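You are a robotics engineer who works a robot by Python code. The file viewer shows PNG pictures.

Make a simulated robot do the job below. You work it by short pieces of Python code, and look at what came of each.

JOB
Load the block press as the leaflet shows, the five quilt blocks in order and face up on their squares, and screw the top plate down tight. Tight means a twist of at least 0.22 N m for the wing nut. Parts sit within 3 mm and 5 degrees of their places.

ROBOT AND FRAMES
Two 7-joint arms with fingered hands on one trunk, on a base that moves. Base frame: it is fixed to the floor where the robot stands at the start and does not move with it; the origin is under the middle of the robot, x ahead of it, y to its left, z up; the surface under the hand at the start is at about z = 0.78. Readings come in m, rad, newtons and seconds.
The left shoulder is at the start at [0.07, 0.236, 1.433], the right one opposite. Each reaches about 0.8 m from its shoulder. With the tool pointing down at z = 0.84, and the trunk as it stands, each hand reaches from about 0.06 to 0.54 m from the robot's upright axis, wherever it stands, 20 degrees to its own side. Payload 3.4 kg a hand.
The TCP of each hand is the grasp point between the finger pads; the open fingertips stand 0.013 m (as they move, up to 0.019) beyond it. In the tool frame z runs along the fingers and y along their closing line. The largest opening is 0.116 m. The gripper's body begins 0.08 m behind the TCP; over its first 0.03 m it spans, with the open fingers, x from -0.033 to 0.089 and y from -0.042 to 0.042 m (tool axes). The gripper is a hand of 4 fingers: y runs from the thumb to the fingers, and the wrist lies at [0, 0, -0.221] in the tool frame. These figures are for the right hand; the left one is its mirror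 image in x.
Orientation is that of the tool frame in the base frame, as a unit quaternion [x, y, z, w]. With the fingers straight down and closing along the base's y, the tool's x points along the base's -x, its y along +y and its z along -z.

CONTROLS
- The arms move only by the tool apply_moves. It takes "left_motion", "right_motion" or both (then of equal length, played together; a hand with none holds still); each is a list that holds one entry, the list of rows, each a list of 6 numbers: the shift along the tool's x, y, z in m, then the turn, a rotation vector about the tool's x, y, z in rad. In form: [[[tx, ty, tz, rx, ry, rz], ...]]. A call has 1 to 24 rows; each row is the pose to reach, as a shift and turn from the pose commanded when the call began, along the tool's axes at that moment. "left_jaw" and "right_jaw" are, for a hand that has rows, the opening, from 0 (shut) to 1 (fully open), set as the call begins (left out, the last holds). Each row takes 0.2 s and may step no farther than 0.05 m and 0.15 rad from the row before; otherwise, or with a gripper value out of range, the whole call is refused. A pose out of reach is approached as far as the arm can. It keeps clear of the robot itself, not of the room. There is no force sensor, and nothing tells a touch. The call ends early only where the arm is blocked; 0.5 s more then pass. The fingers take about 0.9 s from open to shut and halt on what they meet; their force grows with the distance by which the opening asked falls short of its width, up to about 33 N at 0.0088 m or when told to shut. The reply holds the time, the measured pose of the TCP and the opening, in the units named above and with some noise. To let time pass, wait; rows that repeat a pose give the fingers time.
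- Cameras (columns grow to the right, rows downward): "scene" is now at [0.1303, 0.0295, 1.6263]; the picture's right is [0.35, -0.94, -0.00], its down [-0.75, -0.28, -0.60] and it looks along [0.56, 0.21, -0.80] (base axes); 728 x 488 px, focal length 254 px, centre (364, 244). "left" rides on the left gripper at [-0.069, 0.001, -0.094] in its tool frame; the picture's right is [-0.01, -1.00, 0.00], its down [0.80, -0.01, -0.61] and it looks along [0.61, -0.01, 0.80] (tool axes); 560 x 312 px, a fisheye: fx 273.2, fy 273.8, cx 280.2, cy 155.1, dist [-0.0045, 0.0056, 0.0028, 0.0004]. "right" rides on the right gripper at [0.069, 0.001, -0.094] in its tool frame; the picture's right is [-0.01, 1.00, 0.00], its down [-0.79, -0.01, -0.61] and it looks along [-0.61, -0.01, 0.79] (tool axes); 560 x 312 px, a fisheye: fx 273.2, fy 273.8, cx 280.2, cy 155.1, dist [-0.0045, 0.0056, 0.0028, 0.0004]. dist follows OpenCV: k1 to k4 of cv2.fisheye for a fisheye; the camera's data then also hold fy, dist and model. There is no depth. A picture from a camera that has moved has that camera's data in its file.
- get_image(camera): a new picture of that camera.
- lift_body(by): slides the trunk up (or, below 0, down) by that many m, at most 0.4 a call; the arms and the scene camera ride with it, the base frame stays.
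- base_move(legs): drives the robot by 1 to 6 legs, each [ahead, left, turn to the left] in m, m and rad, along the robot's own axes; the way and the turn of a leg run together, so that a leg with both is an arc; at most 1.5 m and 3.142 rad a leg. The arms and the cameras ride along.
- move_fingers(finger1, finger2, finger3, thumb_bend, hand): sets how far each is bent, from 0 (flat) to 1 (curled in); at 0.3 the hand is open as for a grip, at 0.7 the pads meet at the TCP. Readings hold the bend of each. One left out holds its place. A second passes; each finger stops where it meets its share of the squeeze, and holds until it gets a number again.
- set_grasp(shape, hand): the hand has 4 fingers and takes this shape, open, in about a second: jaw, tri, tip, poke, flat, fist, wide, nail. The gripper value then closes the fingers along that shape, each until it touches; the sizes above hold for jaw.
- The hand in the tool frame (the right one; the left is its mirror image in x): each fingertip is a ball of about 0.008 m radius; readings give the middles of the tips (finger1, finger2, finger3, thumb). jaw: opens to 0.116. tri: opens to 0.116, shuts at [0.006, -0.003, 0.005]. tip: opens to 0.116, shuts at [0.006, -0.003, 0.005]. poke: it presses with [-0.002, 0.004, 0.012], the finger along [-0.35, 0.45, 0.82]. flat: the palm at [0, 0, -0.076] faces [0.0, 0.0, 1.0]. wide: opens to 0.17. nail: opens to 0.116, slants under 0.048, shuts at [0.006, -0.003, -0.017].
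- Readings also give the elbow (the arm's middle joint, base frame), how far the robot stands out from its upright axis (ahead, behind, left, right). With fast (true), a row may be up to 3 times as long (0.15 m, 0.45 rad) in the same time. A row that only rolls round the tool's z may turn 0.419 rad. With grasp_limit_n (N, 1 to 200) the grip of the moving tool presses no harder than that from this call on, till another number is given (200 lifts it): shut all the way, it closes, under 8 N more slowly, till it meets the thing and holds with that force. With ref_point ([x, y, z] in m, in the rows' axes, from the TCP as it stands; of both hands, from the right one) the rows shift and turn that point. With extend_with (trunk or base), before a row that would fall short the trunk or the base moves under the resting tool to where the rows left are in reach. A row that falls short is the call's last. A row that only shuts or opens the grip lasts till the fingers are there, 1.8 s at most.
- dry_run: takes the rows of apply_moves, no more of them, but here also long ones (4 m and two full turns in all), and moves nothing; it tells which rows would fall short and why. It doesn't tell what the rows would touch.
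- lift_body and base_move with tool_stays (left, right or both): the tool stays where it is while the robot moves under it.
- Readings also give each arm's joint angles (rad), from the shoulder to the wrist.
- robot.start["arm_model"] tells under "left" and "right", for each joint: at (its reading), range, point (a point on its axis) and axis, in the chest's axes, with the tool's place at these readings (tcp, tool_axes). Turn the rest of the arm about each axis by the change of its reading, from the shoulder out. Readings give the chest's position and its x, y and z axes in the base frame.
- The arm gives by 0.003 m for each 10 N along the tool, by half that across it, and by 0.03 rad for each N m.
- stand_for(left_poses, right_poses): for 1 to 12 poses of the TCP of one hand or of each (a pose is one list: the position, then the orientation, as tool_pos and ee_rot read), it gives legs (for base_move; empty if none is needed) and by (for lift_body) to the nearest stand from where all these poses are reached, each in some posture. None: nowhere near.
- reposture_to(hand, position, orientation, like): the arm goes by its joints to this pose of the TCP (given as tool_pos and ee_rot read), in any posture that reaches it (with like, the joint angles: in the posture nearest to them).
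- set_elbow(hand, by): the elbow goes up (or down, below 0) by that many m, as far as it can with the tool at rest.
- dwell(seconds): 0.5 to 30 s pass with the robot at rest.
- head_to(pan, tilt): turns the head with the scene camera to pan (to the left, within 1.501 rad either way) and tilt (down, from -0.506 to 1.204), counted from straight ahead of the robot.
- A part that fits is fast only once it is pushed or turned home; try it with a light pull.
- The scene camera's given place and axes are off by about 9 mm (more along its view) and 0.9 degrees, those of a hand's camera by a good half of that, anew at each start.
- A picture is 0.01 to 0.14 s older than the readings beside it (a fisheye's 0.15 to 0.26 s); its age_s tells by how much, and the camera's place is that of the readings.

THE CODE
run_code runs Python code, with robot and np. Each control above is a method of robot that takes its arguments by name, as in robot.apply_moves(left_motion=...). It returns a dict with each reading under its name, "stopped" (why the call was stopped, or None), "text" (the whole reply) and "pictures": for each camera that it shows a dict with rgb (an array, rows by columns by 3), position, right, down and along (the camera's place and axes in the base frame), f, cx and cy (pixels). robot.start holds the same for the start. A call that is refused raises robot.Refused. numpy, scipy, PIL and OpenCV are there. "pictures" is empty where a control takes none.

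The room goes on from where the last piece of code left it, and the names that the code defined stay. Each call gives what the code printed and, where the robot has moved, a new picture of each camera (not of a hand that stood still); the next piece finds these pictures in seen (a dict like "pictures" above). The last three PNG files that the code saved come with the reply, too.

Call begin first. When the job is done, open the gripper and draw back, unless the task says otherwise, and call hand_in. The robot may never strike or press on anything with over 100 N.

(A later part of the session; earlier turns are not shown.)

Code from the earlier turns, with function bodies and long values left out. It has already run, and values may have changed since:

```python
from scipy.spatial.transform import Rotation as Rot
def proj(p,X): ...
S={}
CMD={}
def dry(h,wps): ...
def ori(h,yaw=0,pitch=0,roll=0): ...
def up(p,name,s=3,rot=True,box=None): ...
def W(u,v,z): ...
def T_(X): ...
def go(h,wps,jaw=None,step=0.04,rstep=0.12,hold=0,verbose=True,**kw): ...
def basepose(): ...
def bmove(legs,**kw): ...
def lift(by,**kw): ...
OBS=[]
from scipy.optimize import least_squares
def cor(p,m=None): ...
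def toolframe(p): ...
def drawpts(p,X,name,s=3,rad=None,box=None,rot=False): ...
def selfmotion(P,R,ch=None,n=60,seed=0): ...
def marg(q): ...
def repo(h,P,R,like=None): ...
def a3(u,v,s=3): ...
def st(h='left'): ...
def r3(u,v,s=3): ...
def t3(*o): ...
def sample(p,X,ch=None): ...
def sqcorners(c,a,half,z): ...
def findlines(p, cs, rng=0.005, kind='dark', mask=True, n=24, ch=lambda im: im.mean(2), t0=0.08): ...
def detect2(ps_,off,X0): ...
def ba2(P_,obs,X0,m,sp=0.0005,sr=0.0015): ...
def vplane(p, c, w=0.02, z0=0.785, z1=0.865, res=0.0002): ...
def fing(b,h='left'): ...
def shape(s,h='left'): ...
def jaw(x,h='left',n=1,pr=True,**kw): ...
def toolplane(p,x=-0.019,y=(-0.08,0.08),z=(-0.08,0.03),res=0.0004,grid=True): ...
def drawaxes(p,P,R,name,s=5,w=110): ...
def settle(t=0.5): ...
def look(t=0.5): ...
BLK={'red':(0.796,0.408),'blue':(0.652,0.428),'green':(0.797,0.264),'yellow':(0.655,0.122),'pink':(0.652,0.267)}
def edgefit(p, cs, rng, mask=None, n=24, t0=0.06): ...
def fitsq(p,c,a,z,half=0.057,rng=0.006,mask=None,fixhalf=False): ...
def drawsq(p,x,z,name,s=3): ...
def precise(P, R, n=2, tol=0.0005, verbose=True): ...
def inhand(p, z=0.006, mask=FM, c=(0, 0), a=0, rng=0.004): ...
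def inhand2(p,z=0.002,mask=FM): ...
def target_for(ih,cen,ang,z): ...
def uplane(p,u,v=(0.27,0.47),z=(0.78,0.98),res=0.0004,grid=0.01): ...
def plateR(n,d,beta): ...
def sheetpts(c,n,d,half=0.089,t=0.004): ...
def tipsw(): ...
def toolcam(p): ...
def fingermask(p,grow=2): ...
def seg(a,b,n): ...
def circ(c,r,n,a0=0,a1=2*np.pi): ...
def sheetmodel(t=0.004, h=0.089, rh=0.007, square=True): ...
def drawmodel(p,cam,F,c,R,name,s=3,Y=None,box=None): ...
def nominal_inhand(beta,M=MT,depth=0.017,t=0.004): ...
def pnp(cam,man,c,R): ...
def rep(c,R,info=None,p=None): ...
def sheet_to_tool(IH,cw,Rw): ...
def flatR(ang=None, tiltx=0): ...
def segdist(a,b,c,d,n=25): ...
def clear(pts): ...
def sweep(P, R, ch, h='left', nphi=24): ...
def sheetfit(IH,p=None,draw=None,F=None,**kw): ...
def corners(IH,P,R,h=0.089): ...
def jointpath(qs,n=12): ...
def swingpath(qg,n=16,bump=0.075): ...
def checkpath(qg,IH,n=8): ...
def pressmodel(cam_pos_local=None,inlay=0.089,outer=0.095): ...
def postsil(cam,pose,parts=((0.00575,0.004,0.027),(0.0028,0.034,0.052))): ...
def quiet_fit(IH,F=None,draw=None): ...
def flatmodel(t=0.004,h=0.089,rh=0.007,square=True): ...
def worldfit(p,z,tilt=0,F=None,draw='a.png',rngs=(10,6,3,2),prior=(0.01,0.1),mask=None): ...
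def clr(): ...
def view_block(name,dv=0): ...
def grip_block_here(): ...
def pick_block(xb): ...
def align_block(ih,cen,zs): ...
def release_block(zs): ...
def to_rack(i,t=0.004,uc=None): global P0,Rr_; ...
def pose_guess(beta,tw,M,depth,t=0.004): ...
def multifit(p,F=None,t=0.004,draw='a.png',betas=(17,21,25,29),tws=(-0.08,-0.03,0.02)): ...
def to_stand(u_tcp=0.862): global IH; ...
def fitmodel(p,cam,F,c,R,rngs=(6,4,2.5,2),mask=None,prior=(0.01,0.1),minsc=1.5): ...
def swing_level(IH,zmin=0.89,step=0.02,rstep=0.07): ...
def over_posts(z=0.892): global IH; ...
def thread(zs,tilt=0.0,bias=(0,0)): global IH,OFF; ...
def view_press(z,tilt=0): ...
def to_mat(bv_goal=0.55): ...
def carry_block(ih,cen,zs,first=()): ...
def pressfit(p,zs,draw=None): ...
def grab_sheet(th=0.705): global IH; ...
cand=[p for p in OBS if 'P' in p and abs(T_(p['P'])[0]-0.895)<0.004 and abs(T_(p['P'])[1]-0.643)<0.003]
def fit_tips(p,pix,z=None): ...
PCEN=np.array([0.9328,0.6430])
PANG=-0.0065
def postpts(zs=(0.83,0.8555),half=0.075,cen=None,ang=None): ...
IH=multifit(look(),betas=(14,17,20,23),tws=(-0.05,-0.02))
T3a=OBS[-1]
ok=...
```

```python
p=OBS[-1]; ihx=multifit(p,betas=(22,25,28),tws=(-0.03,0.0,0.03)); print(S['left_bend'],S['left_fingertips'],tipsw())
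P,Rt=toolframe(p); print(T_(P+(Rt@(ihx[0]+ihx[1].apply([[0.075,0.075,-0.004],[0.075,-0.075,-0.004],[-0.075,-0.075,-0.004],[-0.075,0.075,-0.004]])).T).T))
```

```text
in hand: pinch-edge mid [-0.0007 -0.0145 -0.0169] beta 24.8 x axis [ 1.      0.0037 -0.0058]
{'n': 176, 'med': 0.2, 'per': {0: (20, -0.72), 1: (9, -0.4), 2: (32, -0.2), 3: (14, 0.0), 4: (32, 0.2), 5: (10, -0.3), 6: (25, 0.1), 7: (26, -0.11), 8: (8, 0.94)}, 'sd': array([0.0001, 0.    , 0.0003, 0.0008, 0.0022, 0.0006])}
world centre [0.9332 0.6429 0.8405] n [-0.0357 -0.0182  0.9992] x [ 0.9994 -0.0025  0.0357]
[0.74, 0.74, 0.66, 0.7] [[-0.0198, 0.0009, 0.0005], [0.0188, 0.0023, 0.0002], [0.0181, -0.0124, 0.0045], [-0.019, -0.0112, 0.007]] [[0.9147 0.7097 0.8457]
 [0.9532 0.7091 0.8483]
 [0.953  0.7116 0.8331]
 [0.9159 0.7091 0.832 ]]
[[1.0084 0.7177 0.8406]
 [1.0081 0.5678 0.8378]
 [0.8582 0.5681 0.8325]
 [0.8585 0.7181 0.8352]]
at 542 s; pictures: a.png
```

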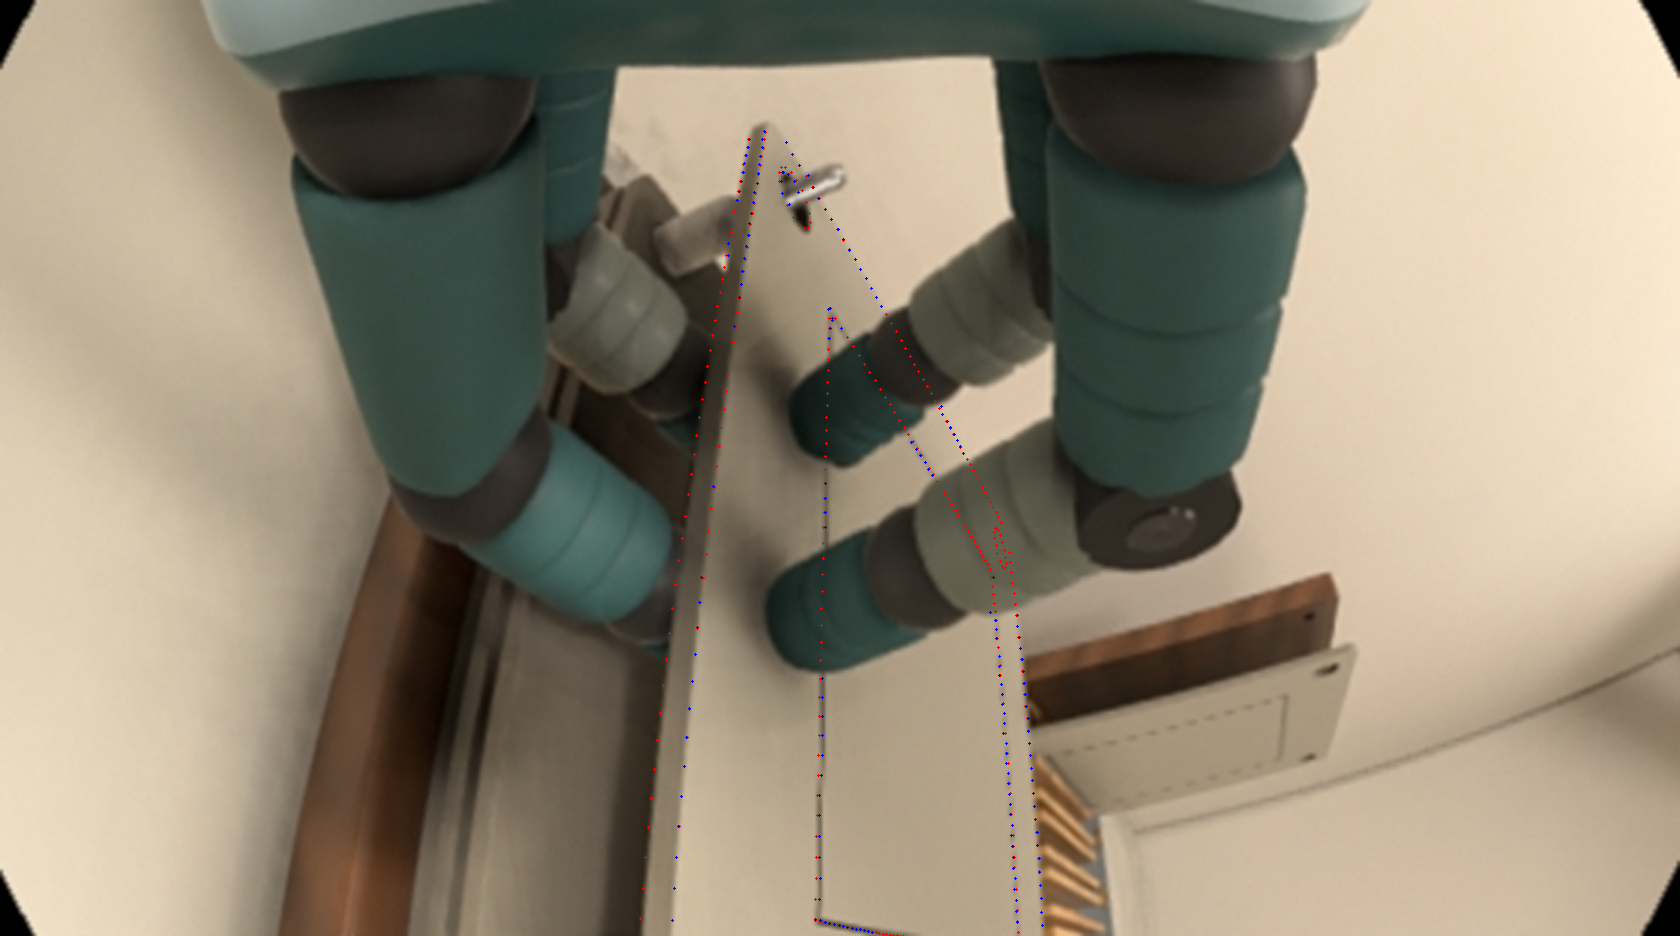

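```python
import inspect
p=look(); up(p,'b.png',3,True)
print(S['left_bend'],S['left_fingertips'],tipsw(), T_(S['left_tool_pos']), T_(CMD['left'][0]))
```

```text
[0.74, 0.74, 0.66, 0.7] [[-0.0198, 0.0009, 0.0005], [0.0188, 0.0023, 0.0002], [0.0181, -0.0124, 0.0045], [-0.019, -0.0112, 0.007]] [[0.9147 0.7097 0.8457]
 [0.9532 0.7091 0.8483]
 [0.953  0.7116 0.8331]
 [0.9159 0.7091 0.832 ]] [0.9345 0.7104 0.8457] [0.9333 0.7099 0.8463]
at 543 s; pictures: scene, b.png
```

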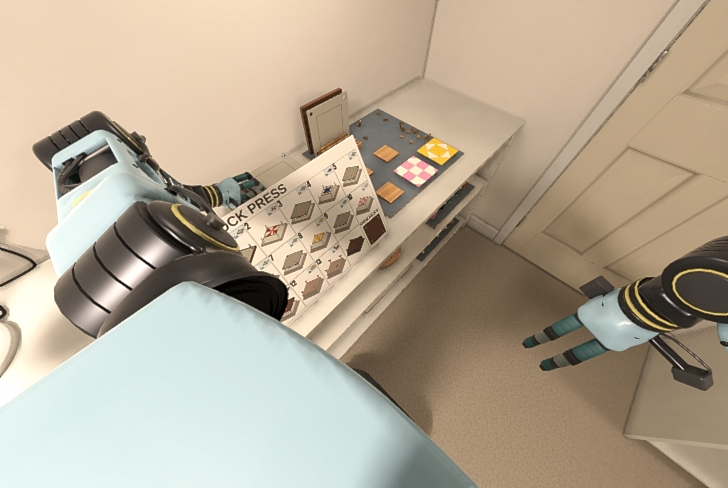

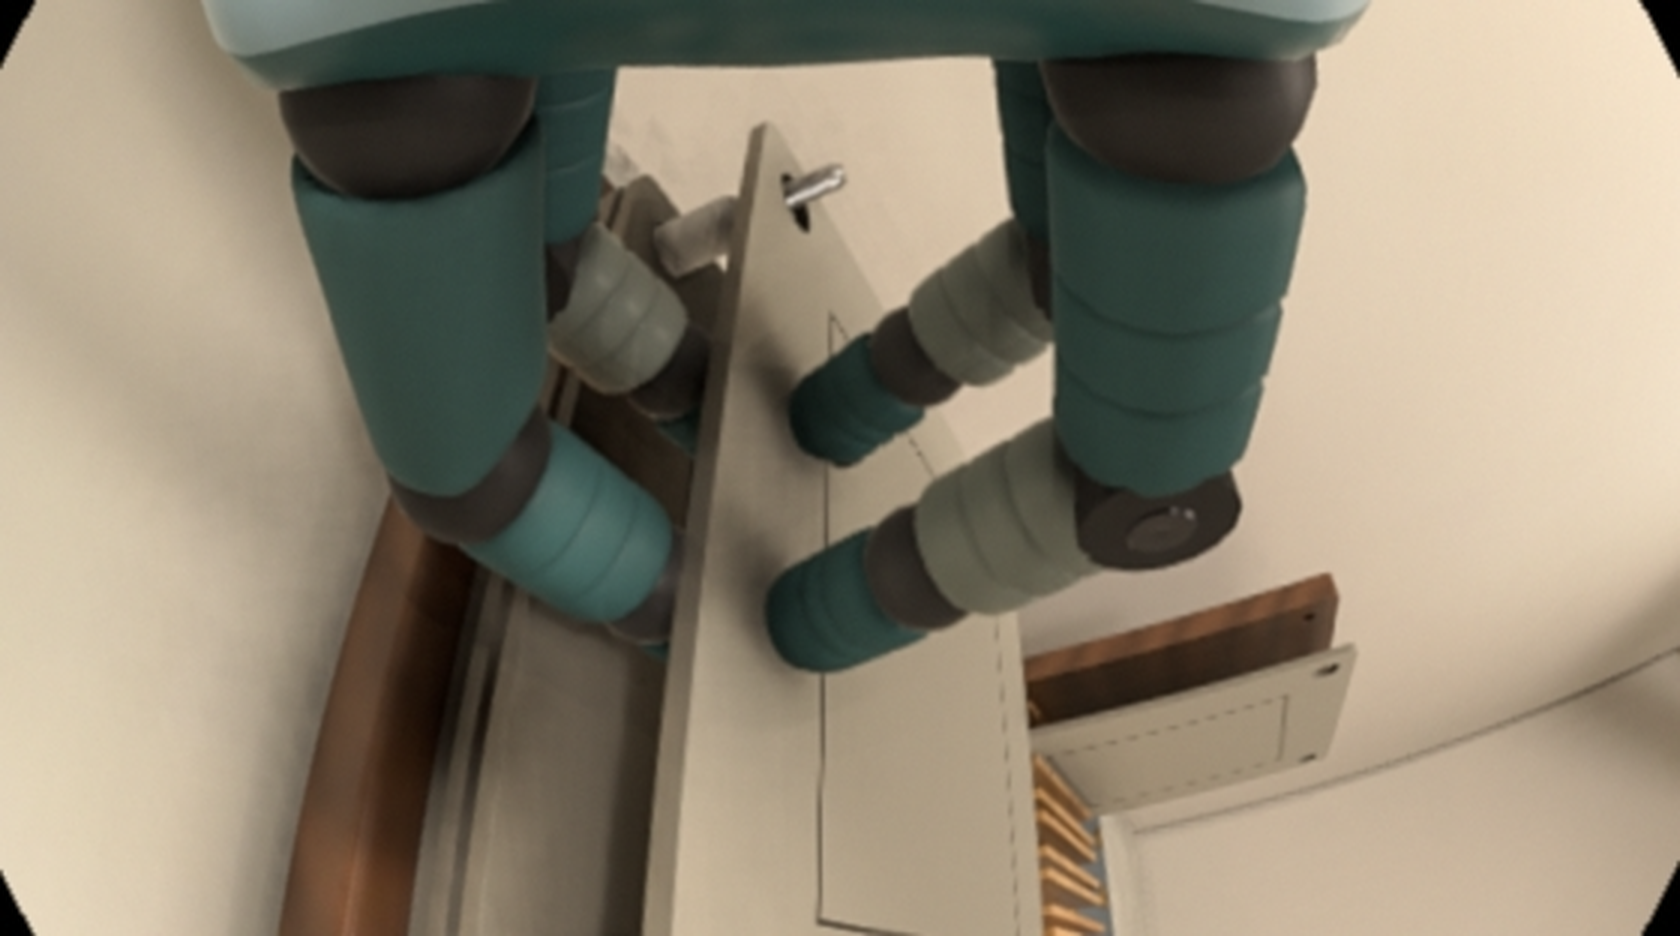

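```python
fing([None,None,0.66,0.68])
fing([0.70,0.70,None,None])
p=look(); up(p,'b.png',3,True); print(tipsw())
```

```text
bend [0.72, 0.75, 0.66, 0.7] gap 0.0009 [[-0.0186, 0.005, 0.0019], [0.0191, -0.0001, -0.0019], [0.0191, -0.0131, 0.0064], [-0.0187, -0.0096, 0.0069]]
bend [0.71, 0.7, 0.65, 0.68] gap 0.0058 [[-0.0198, 0.0062, 0.0032], [0.0182, 0.0087, 0.004], [0.0193, -0.0148, 0.0066], [-0.0193, -0.0149, 0.0068]]
[[0.9143 0.7064 0.85  ]
 [0.9513 0.703  0.8516]
 [0.9522 0.714  0.8296]
 [0.9144 0.7095 0.8291]]
at 546 s; pictures: scene, left, b.png
```

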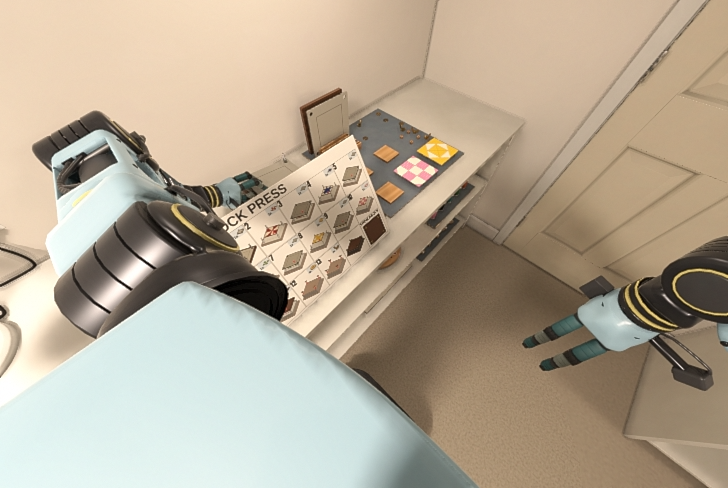

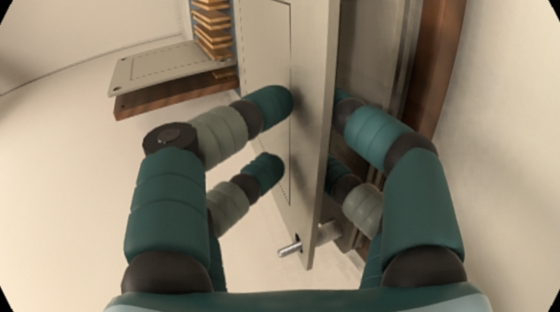

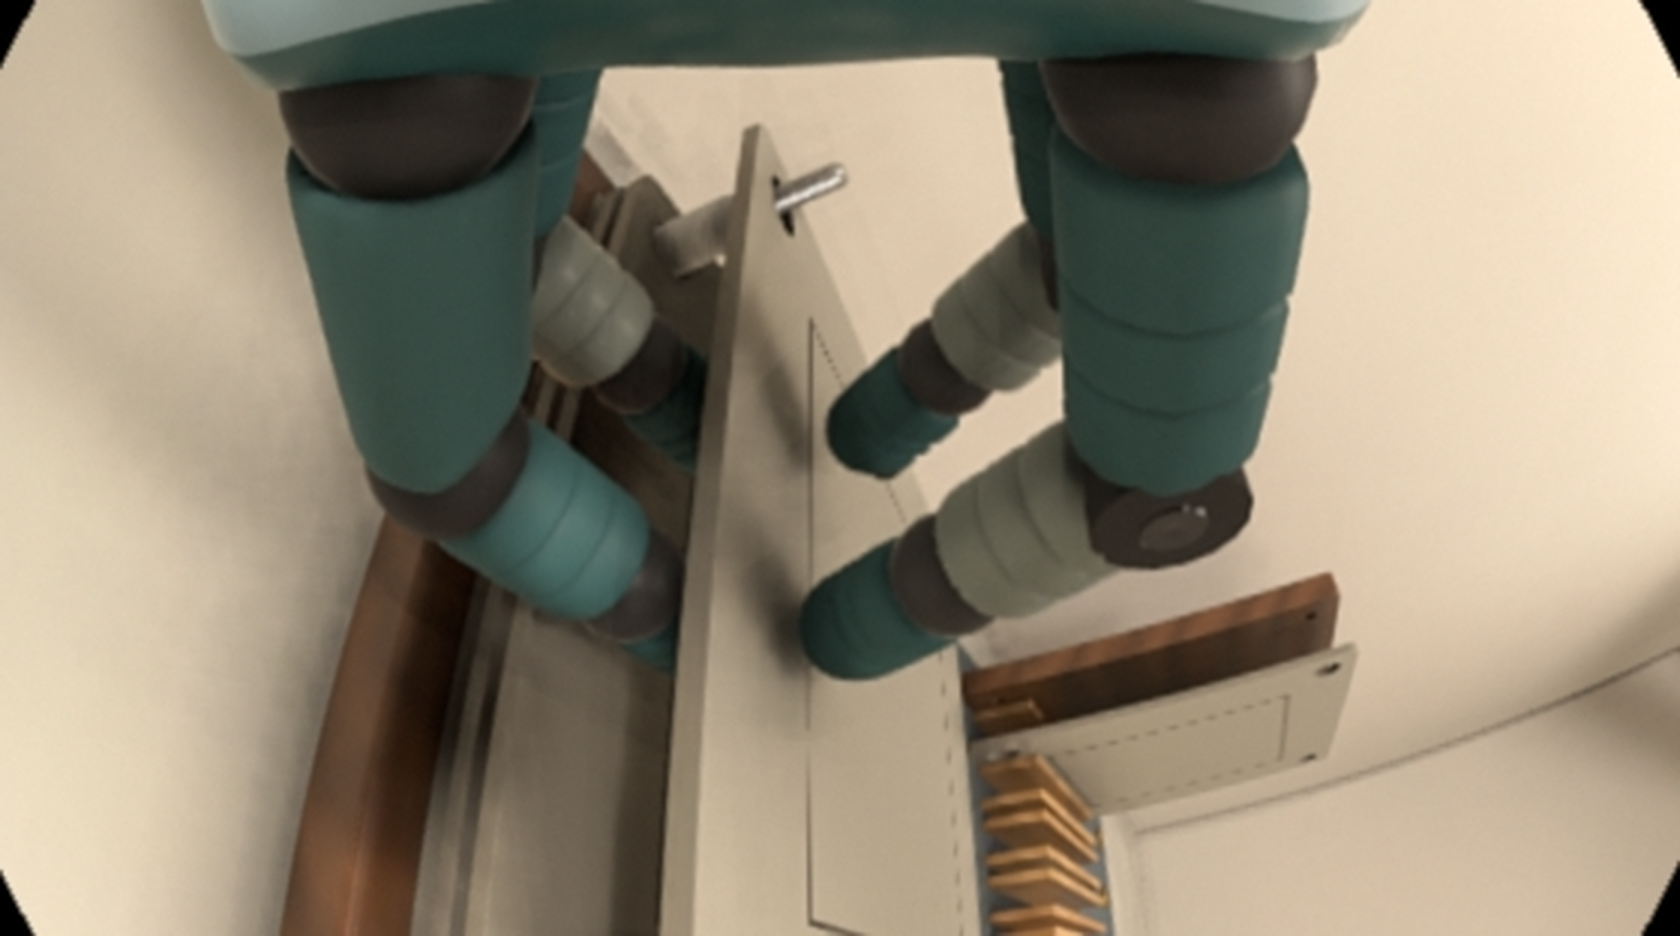

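```python
P=CMD['left'][0]
go('left',[(P+W(0,0.045,0),None,0.005)],hold=1)
p=look(); up(p,'b.png',3,True); print(tipsw())
go('left',[(P+W(0,0.055,0.09),None,0.02)],hold=1)
c,R=view_press(0.821)
```

```text
left at uvz [0.933  0.756  0.8449] err mm [-0.2  1.1 -1.4] rot err [-0.002 -0.003  0.001] gap 0.0038 t 548.6
[[0.914  0.749  0.8496]
 [0.952  0.7474 0.8503]
 [0.9521 0.7582 0.8309]
 [0.9143 0.7566 0.8314]]
left at uvz [0.9331 0.7652 0.9359] err mm [-0.1  0.2 -0.4] rot err [-0.    -0.003  0.001] gap 0.0038 t 550.8
jaw bend [0.34, 0.34, 0.34, 0.32] gap 0.1101 [[-0.0188, 0.0604, 0.0046], [0.0184, 0.0608, 0.0063], [0.0192, -0.0613, 0.0055], [-0.0189, -0.0625, 0.0053]]
chest [0.253  1.0317 1.2893]
left at uvz [0.8848 0.7001 0.9418] err mm [-0.2  0.1  1.8] rot err [0.007 0.002 0.004] gap 0.1153 t 555.7
q [-0.222, 2.019, -1.021, 1.562, 0.672, 0.415, 1.19] elbow [0.7435 0.9235 1.3799] chest z 1.2893
top z 0.8217 off mm [-0.9  0.7] yaw mrad -1.0 n [0.0005 0.0019] med 0.21 corner z [0.8216 0.8218 0.8219 0.8216]
press seen off mm [-0.7  0.3  0. ] mrad [ 0.8  4.2 -1.4] 0.5 59
at 556 s; pictures: scene, right, left, b.png, a.png
```

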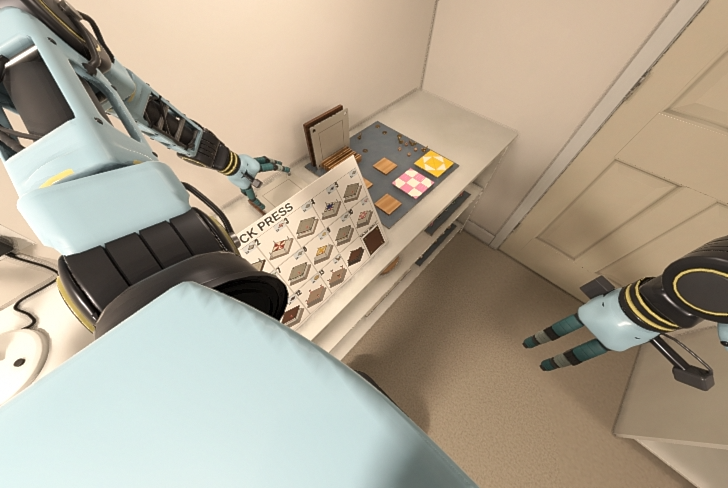

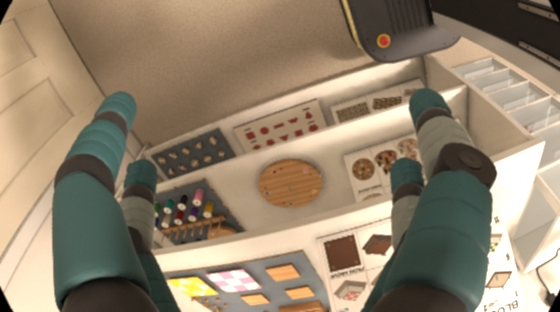

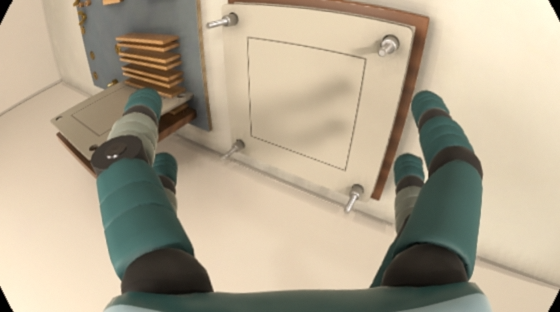

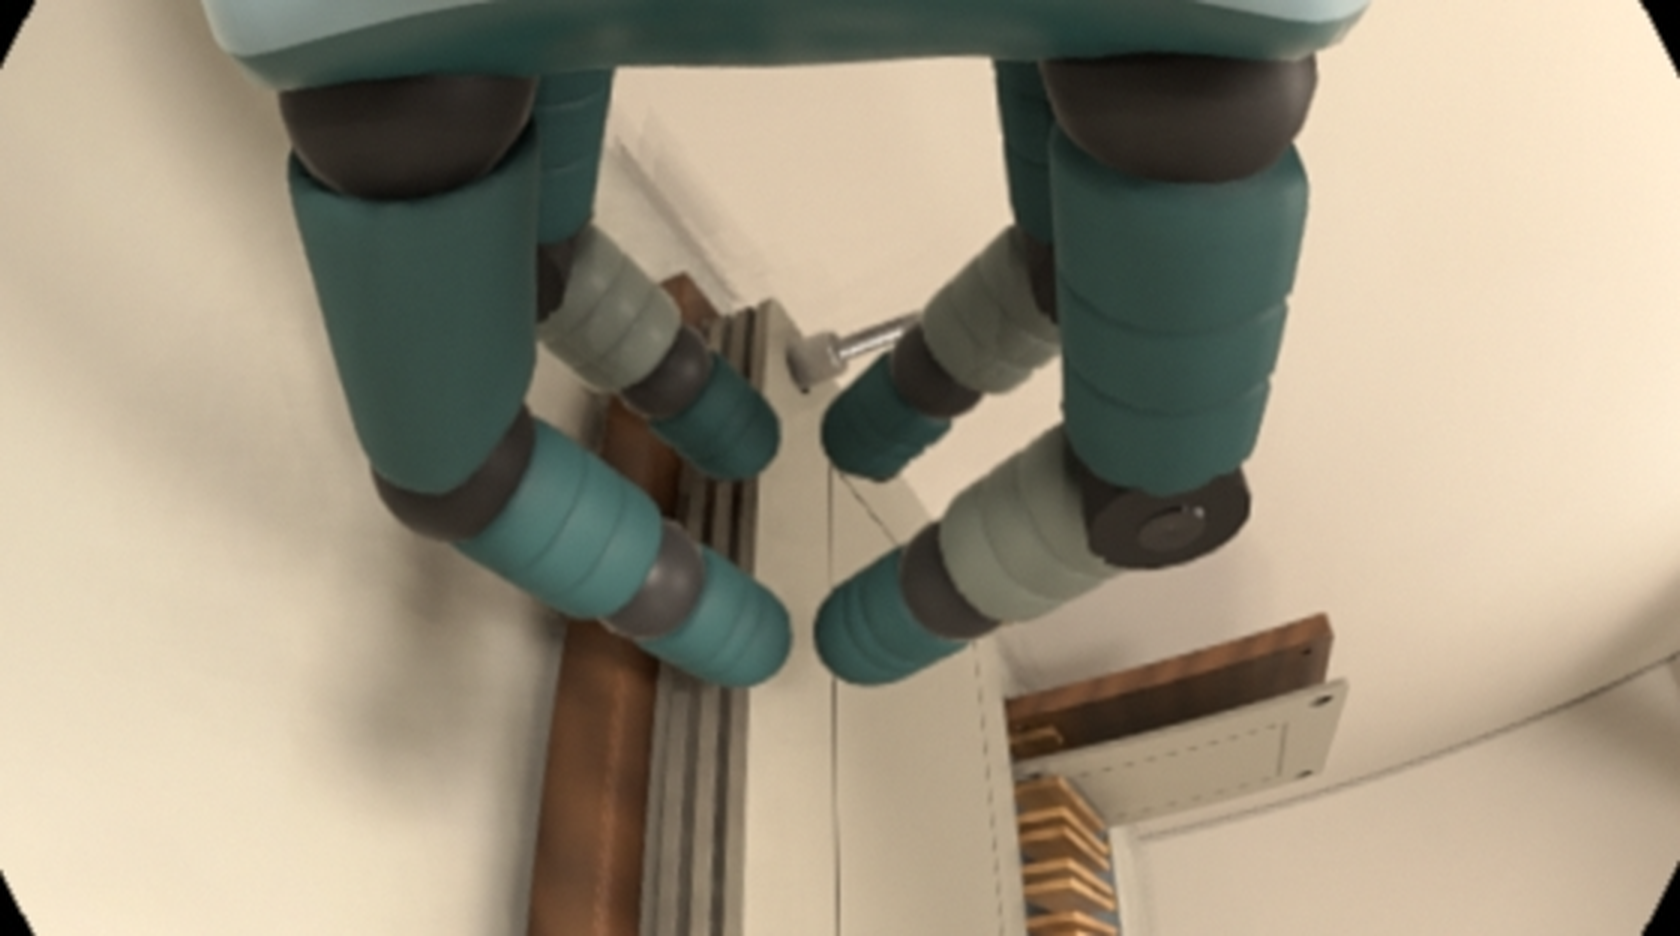

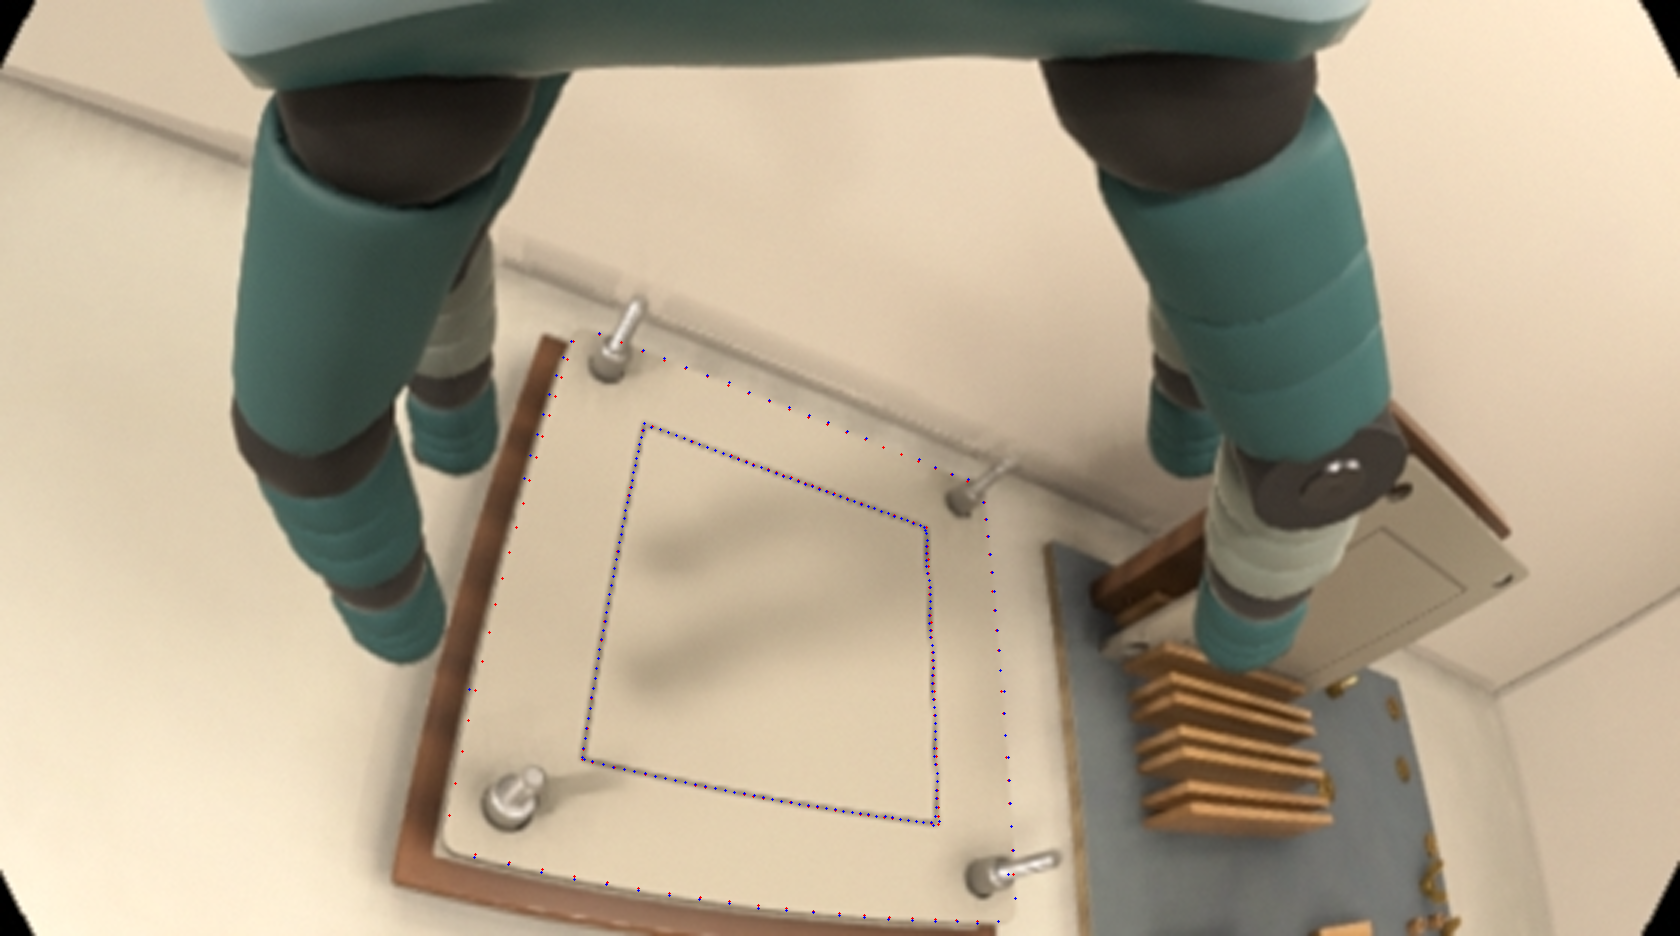

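```python
print(BLK)
to_mat(0.50)
shape('wide'); jaw(0.75,n=6)
print(basepose(), S['chest position'])
c=BLK['yellow']
print(dry('left',[(W(c[0]-0.02,c[1],0.865),ori('left',0))]))
```

```text
{'red': (0.796, 0.408), 'blue': (0.652, 0.428), 'green': (np.float64(0.7968486981946292), np.float64(0.26381946087536057)), 'yellow': (np.float64(0.6597840440857151), np.float64(0.12038489764551408)), 'pink': (np.float64(0.6516074904234935), np.float64(0.26673772981433796))}
chest [0.2532 1.031  1.3909]
left at uvz [0.8294 0.7695 1.0456] err mm [-0.6 -0.5  0.6] rot err [-0.004  0.003 -0.005] gap 0.1153 t 560.6
q [-0.606, 2.44, -0.89, 1.904, 0.639, 0.26, 1.47] elbow [0.6807 0.8342 1.5405] chest z 1.3907
base u,v,h [ 0.2442  0.4964 -1.582 ] t 564.8
[0.8248 0.2317 1.0458]
[0.74   0.2216 1.04  ] [0.8716 0.2427 1.0698]
left at [0.7397 0.2366 1.0394] q [0.585, 2.0, -1.295, 2.082, 1.597, -0.833, 0.141] elbow [0.7415 0.464  1.4671] t 567.1
wide bend [0.0, 0.0, 0.0, 0.03] gap 0.1685 [[-0.0183, 0.0928, -0.0118], [0.0187, 0.0929, -0.0125], [0.0188, -0.0937, -0.0133], [-0.0185, -0.0926, -0.0128]]
jaw 0.75 bend [0.24, 0.24, 0.24, 0.3] gap 0.1274 [[-0.0186, 0.0722, 0.0013], [0.0196, 0.0722, 0.0011], [0.0192, -0.0729, 0.0013], [-0.0188, -0.0714, 0.0022]] t 570.0
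[ 0.2443  0.4964 -1.582 ] [0.2903, 0.4708, 1.3884]
every row is in reach
left fingertips at the last pose, as now bent (base frame): [[0.623, -0.006, 0.864], [0.661, -0.009, 0.864], [0.673, 0.134, 0.864], [0.635, 0.138, 0.863]]
{'stopped': None, 'text': 'every row is in reach\nleft fingertips at the last pose, as now bent (base frame): [[0.623, -0.006, 0.864], [0.661, -0.009, 0.864], [0.673, 0.134, 0.864], [0.635, 0.138, 0.863]]', 'every row is in reach': '', 'left fingertips at the last pose, as now bent (base frame)': [[0.623, -0.006, 0.864], [0.661, -0.009, 0.864], [0.673, 0.134, 0.864], [0.635, 0.138, 0.863]], 'pictures': {}}
at 570 s; pictures: scene, right, left
```

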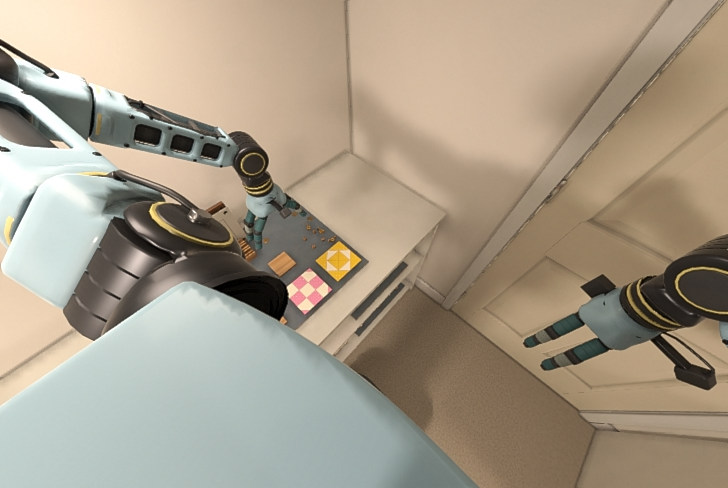

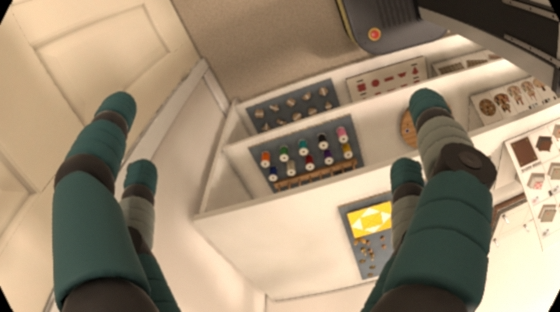

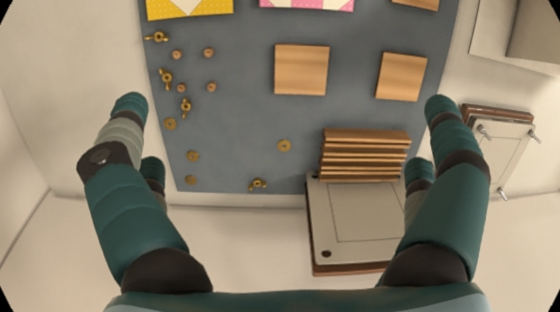

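```python
OB_mat1=look()
xb=view_block('yellow')
```

```text
left at uvz [0.6391 0.1195 0.8654] err mm [-0.6 -0.9  0.4] rot err [0.006 0.    0.001] gap 0.1272 t 572.5
q [0.567, 1.161, -1.29, 1.538, 1.162, -0.922, 0.469] elbow [0.7188 0.3424 1.282 ] chest z 1.3901
leaflet 0.307
(array([ 0.6586,  0.1204, -0.0169,  0.0571]), [24, 24, 24, 24], 0.09) 0.1272
at 573 s; pictures: scene, left, a.png
```

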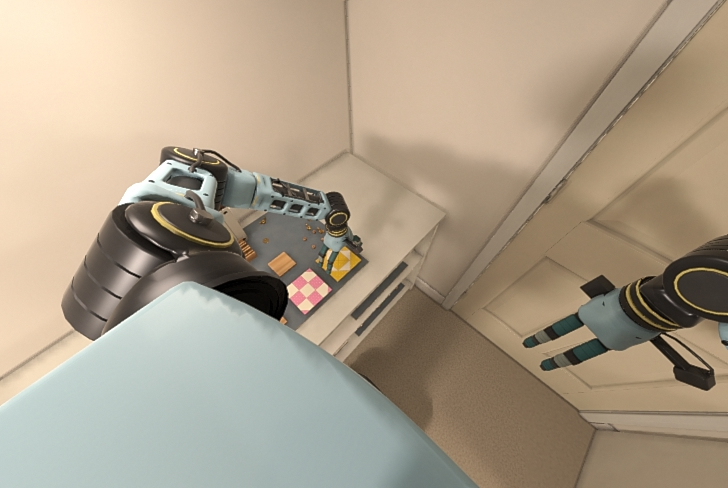

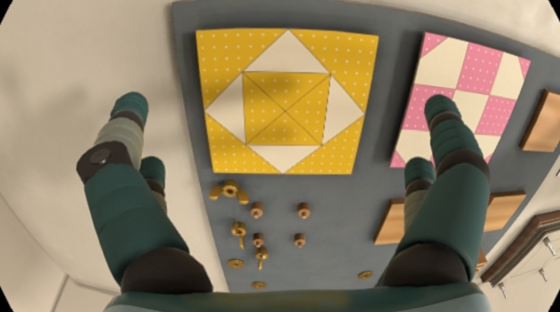

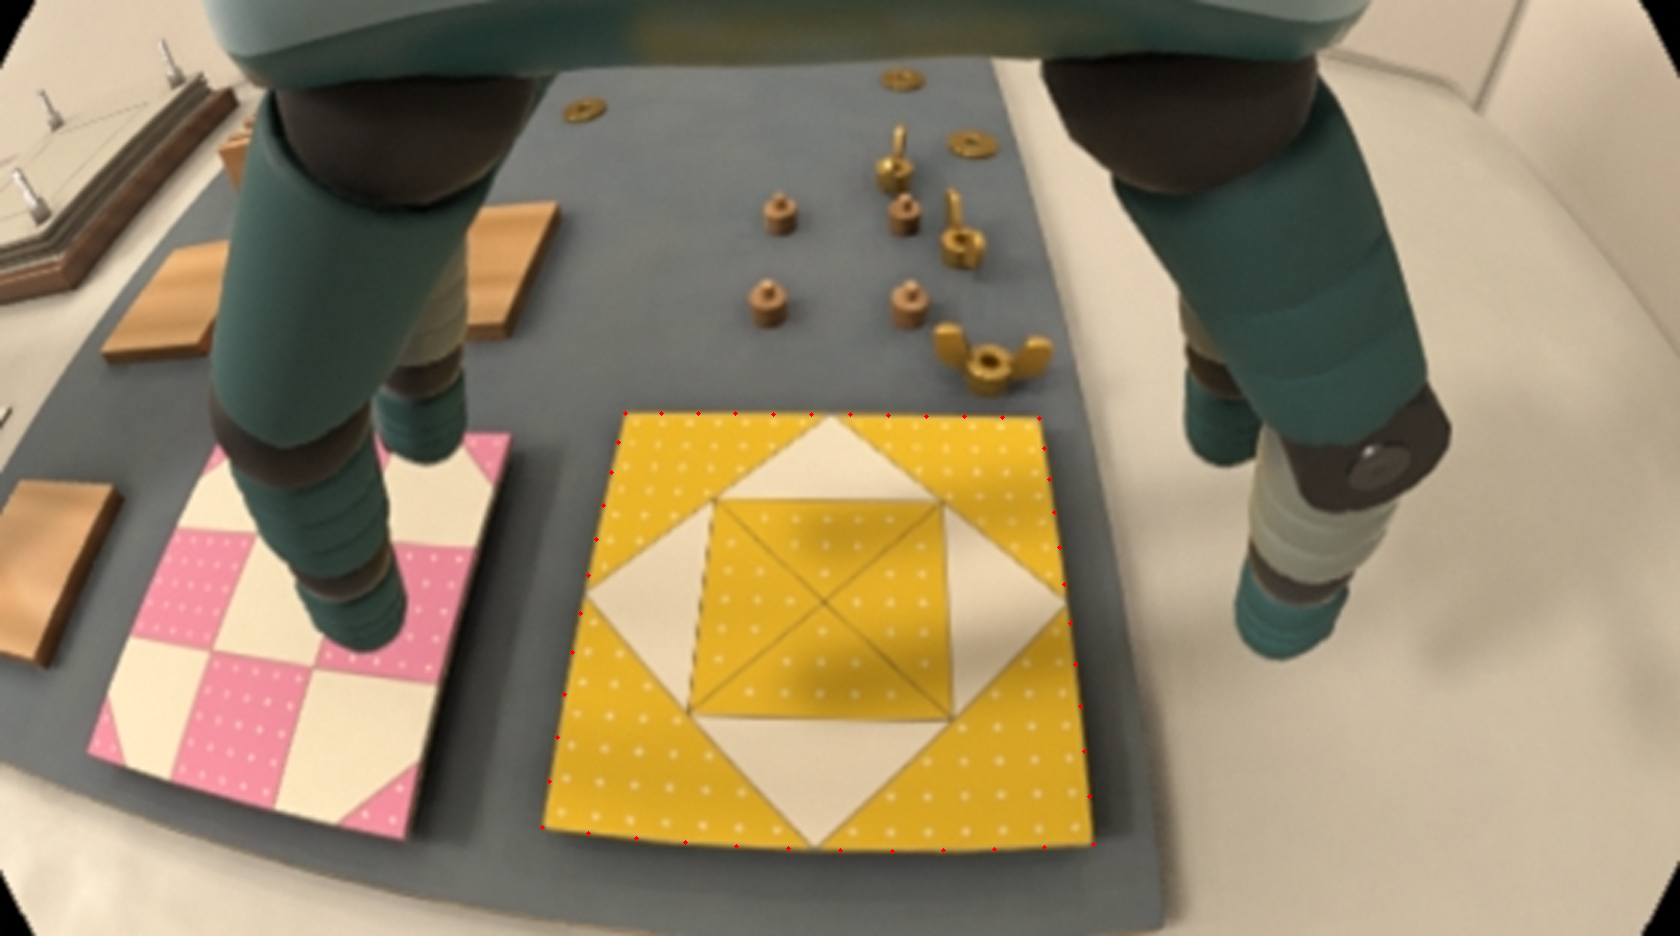

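```python
BLK['yellow']=tuple(xb[:2])
lift(1.305-S['chest position'][2],tool_stays='left')
bu,bv,bh=basepose(); bmove([[bv-0.545,0.251-bu,-1.582-bh]])
xb=view_block('yellow')
for z,P in ((0,W(xb[0],xb[1],0.80)),(1,W(0.75,0.27,0.885))): print(dry('left',[(P,ori('left',0))])['text'][:60])
```

```text
chest [0.247  0.4935 1.3088]
base u,v,h [ 0.2531  0.5493 -1.577 ] t 576.9
left at uvz [0.6394 0.1199 0.865 ] err mm [ 0.8 -0.5  0. ] rot err [0.004 0.    0.001] gap 0.1272 t 578.6
q [0.703, 1.192, -1.192, 1.611, 1.237, -1.152, 0.442] elbow [0.7288 0.3816 1.2191] chest z 1.3072
leaflet 0.235
(array([ 0.6573,  0.1205, -0.017 ,  0.0572]), [24, 24, 24, 24], 0.1) 0.1272
every row is in reach
left fingertips at the last pose, as now bent (base frame): [[0.642, -0.008, 0.799], [0.679, -0.011, 0.799], [0.692, 0.132, 0.797], [0.654, 0.136, 0.797]]
every row is in reach
left fingertips at the last pose, as n
every row is in reach
left fingertips at the last pose, as now bent (base frame): [[0.747, 0.133, 0.883], [0.785, 0.13, 0.883], [0.797, 0.273, 0.882], [0.76, 0.277, 0.882]]
every row is in reach
left fingertips at the last pose, as n
at 579 s; pictures: scene, right, a.png
```

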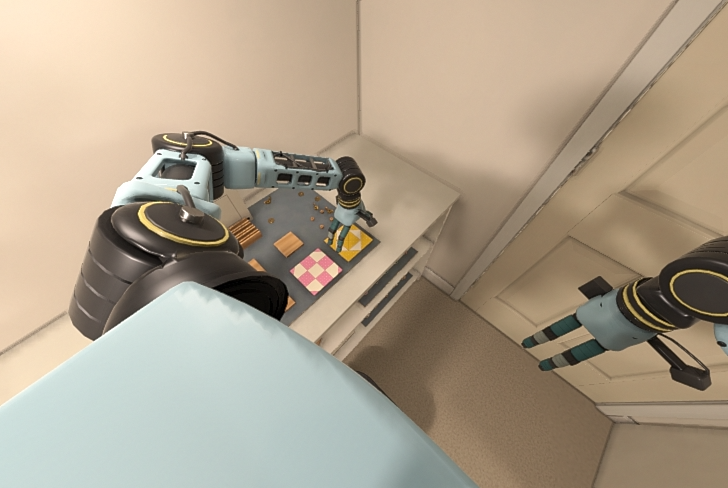

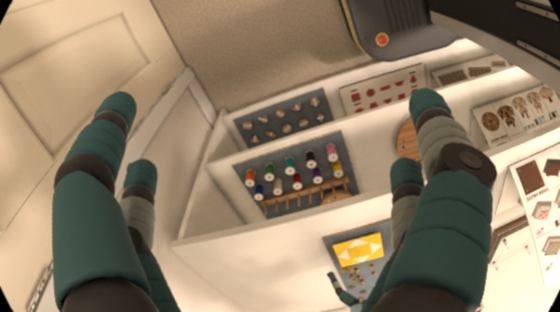

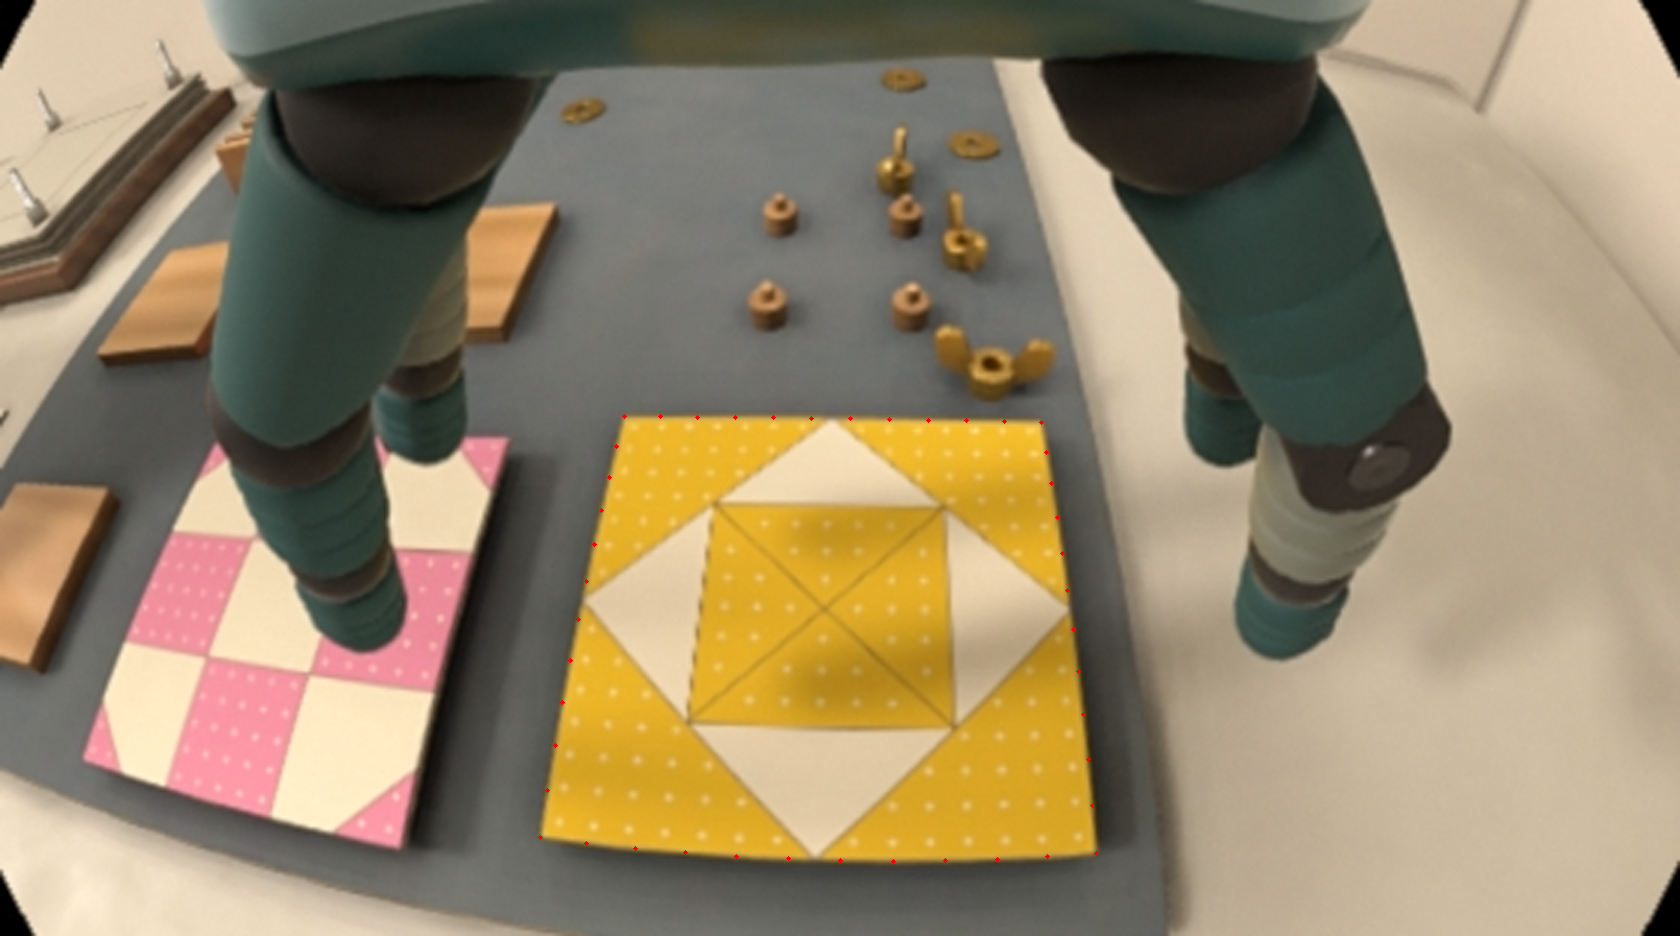

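```python
ih=pick_block(xb)
```

```text
left at uvz [0.6603 0.1181 0.802 ] err mm [ 3.  -2.4  0.5] rot err [-0.002 -0.004 -0.002] gap 0.1272 t 580.7
before 0.8018 [-0.0023  0.0012 -0.0005  0.0009] 0.07
before 0.8 [-0.0023  0.0014 -0.0013  0.    ] 0.09
jaw 0.6 bend [0.31, 0.31, 0.32, 0.33] gap 0.1094 [[-0.0189, 0.0653, 0.0041], [0.0196, 0.064, 0.0034], [0.019, -0.0642, 0.0055], [-0.0193, -0.0628, 0.0044]] t 583.6
shut 0.1094 0.8006 (array([-0.0019, -0.0002,  0.011 ,  0.0008]), 0.08)
left at uvz [0.6591 0.1202 0.8108] err mm [ 1.8 -0.3 -1.8] rot err [-0.002 -0.004 -0.002] gap 0.1094 t 585.2
585.7 0.1102 0.8113 [-0.002  -0.0004  0.0087  0.001 ] 0.08
587.2 0.1102 0.8113 [-0.002  -0.0006  0.0095  0.001 ] 0.12
at 587 s; pictures: scene, left
```

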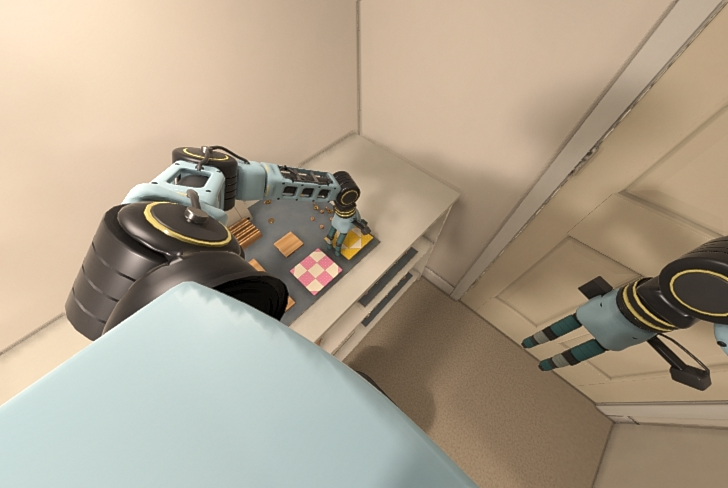

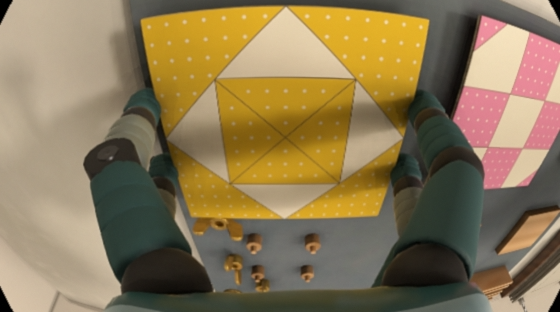

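```python
ZS=0.8215
CEN=PCEN+np.array([-0.0002,0.0003])
ih=carry_block(ih,CEN,ZS,first=[(W(0.74,0.26,0.87),None)])
align_block(ih,CEN,ZS)
```

```text
left at uvz [0.9356 0.6436 0.8839] err mm [ 1.  -0.2 -1.1] rot err [-0.     0.002  0.001] gap 0.1104 t 594.5
q [1.424, 2.292, -2.454, 1.127, 2.255, -0.778, -1.51] elbow [0.7063 0.6371 1.309 ] chest z 1.3066
[-0.0015 -0.0008  0.0117  0.0031] 0.1 0.1104
left at uvz [0.9366 0.6428 0.8357] err mm [ 2.5 -1.2 -1.3] rot err [0.002 0.002 0.003] gap 0.1104 t 596.5
q [1.759, 2.332, -2.536, 0.953, 2.012, -0.834, -1.489] elbow [0.6971 0.6403 1.2529] chest z 1.3081
leaflet 0.162
block off mm [ 2.  -1.9  0.7] yaw 0.0047 [-0.0015 -0.0008  0.0124  0.0031] 0.09
block off mm [ 0.7 -0.1  0.4] yaw -0.0033 [-0.0015 -0.0008  0.0126  0.0031] 0.07
at 599 s; pictures: scene, left, a.png
```

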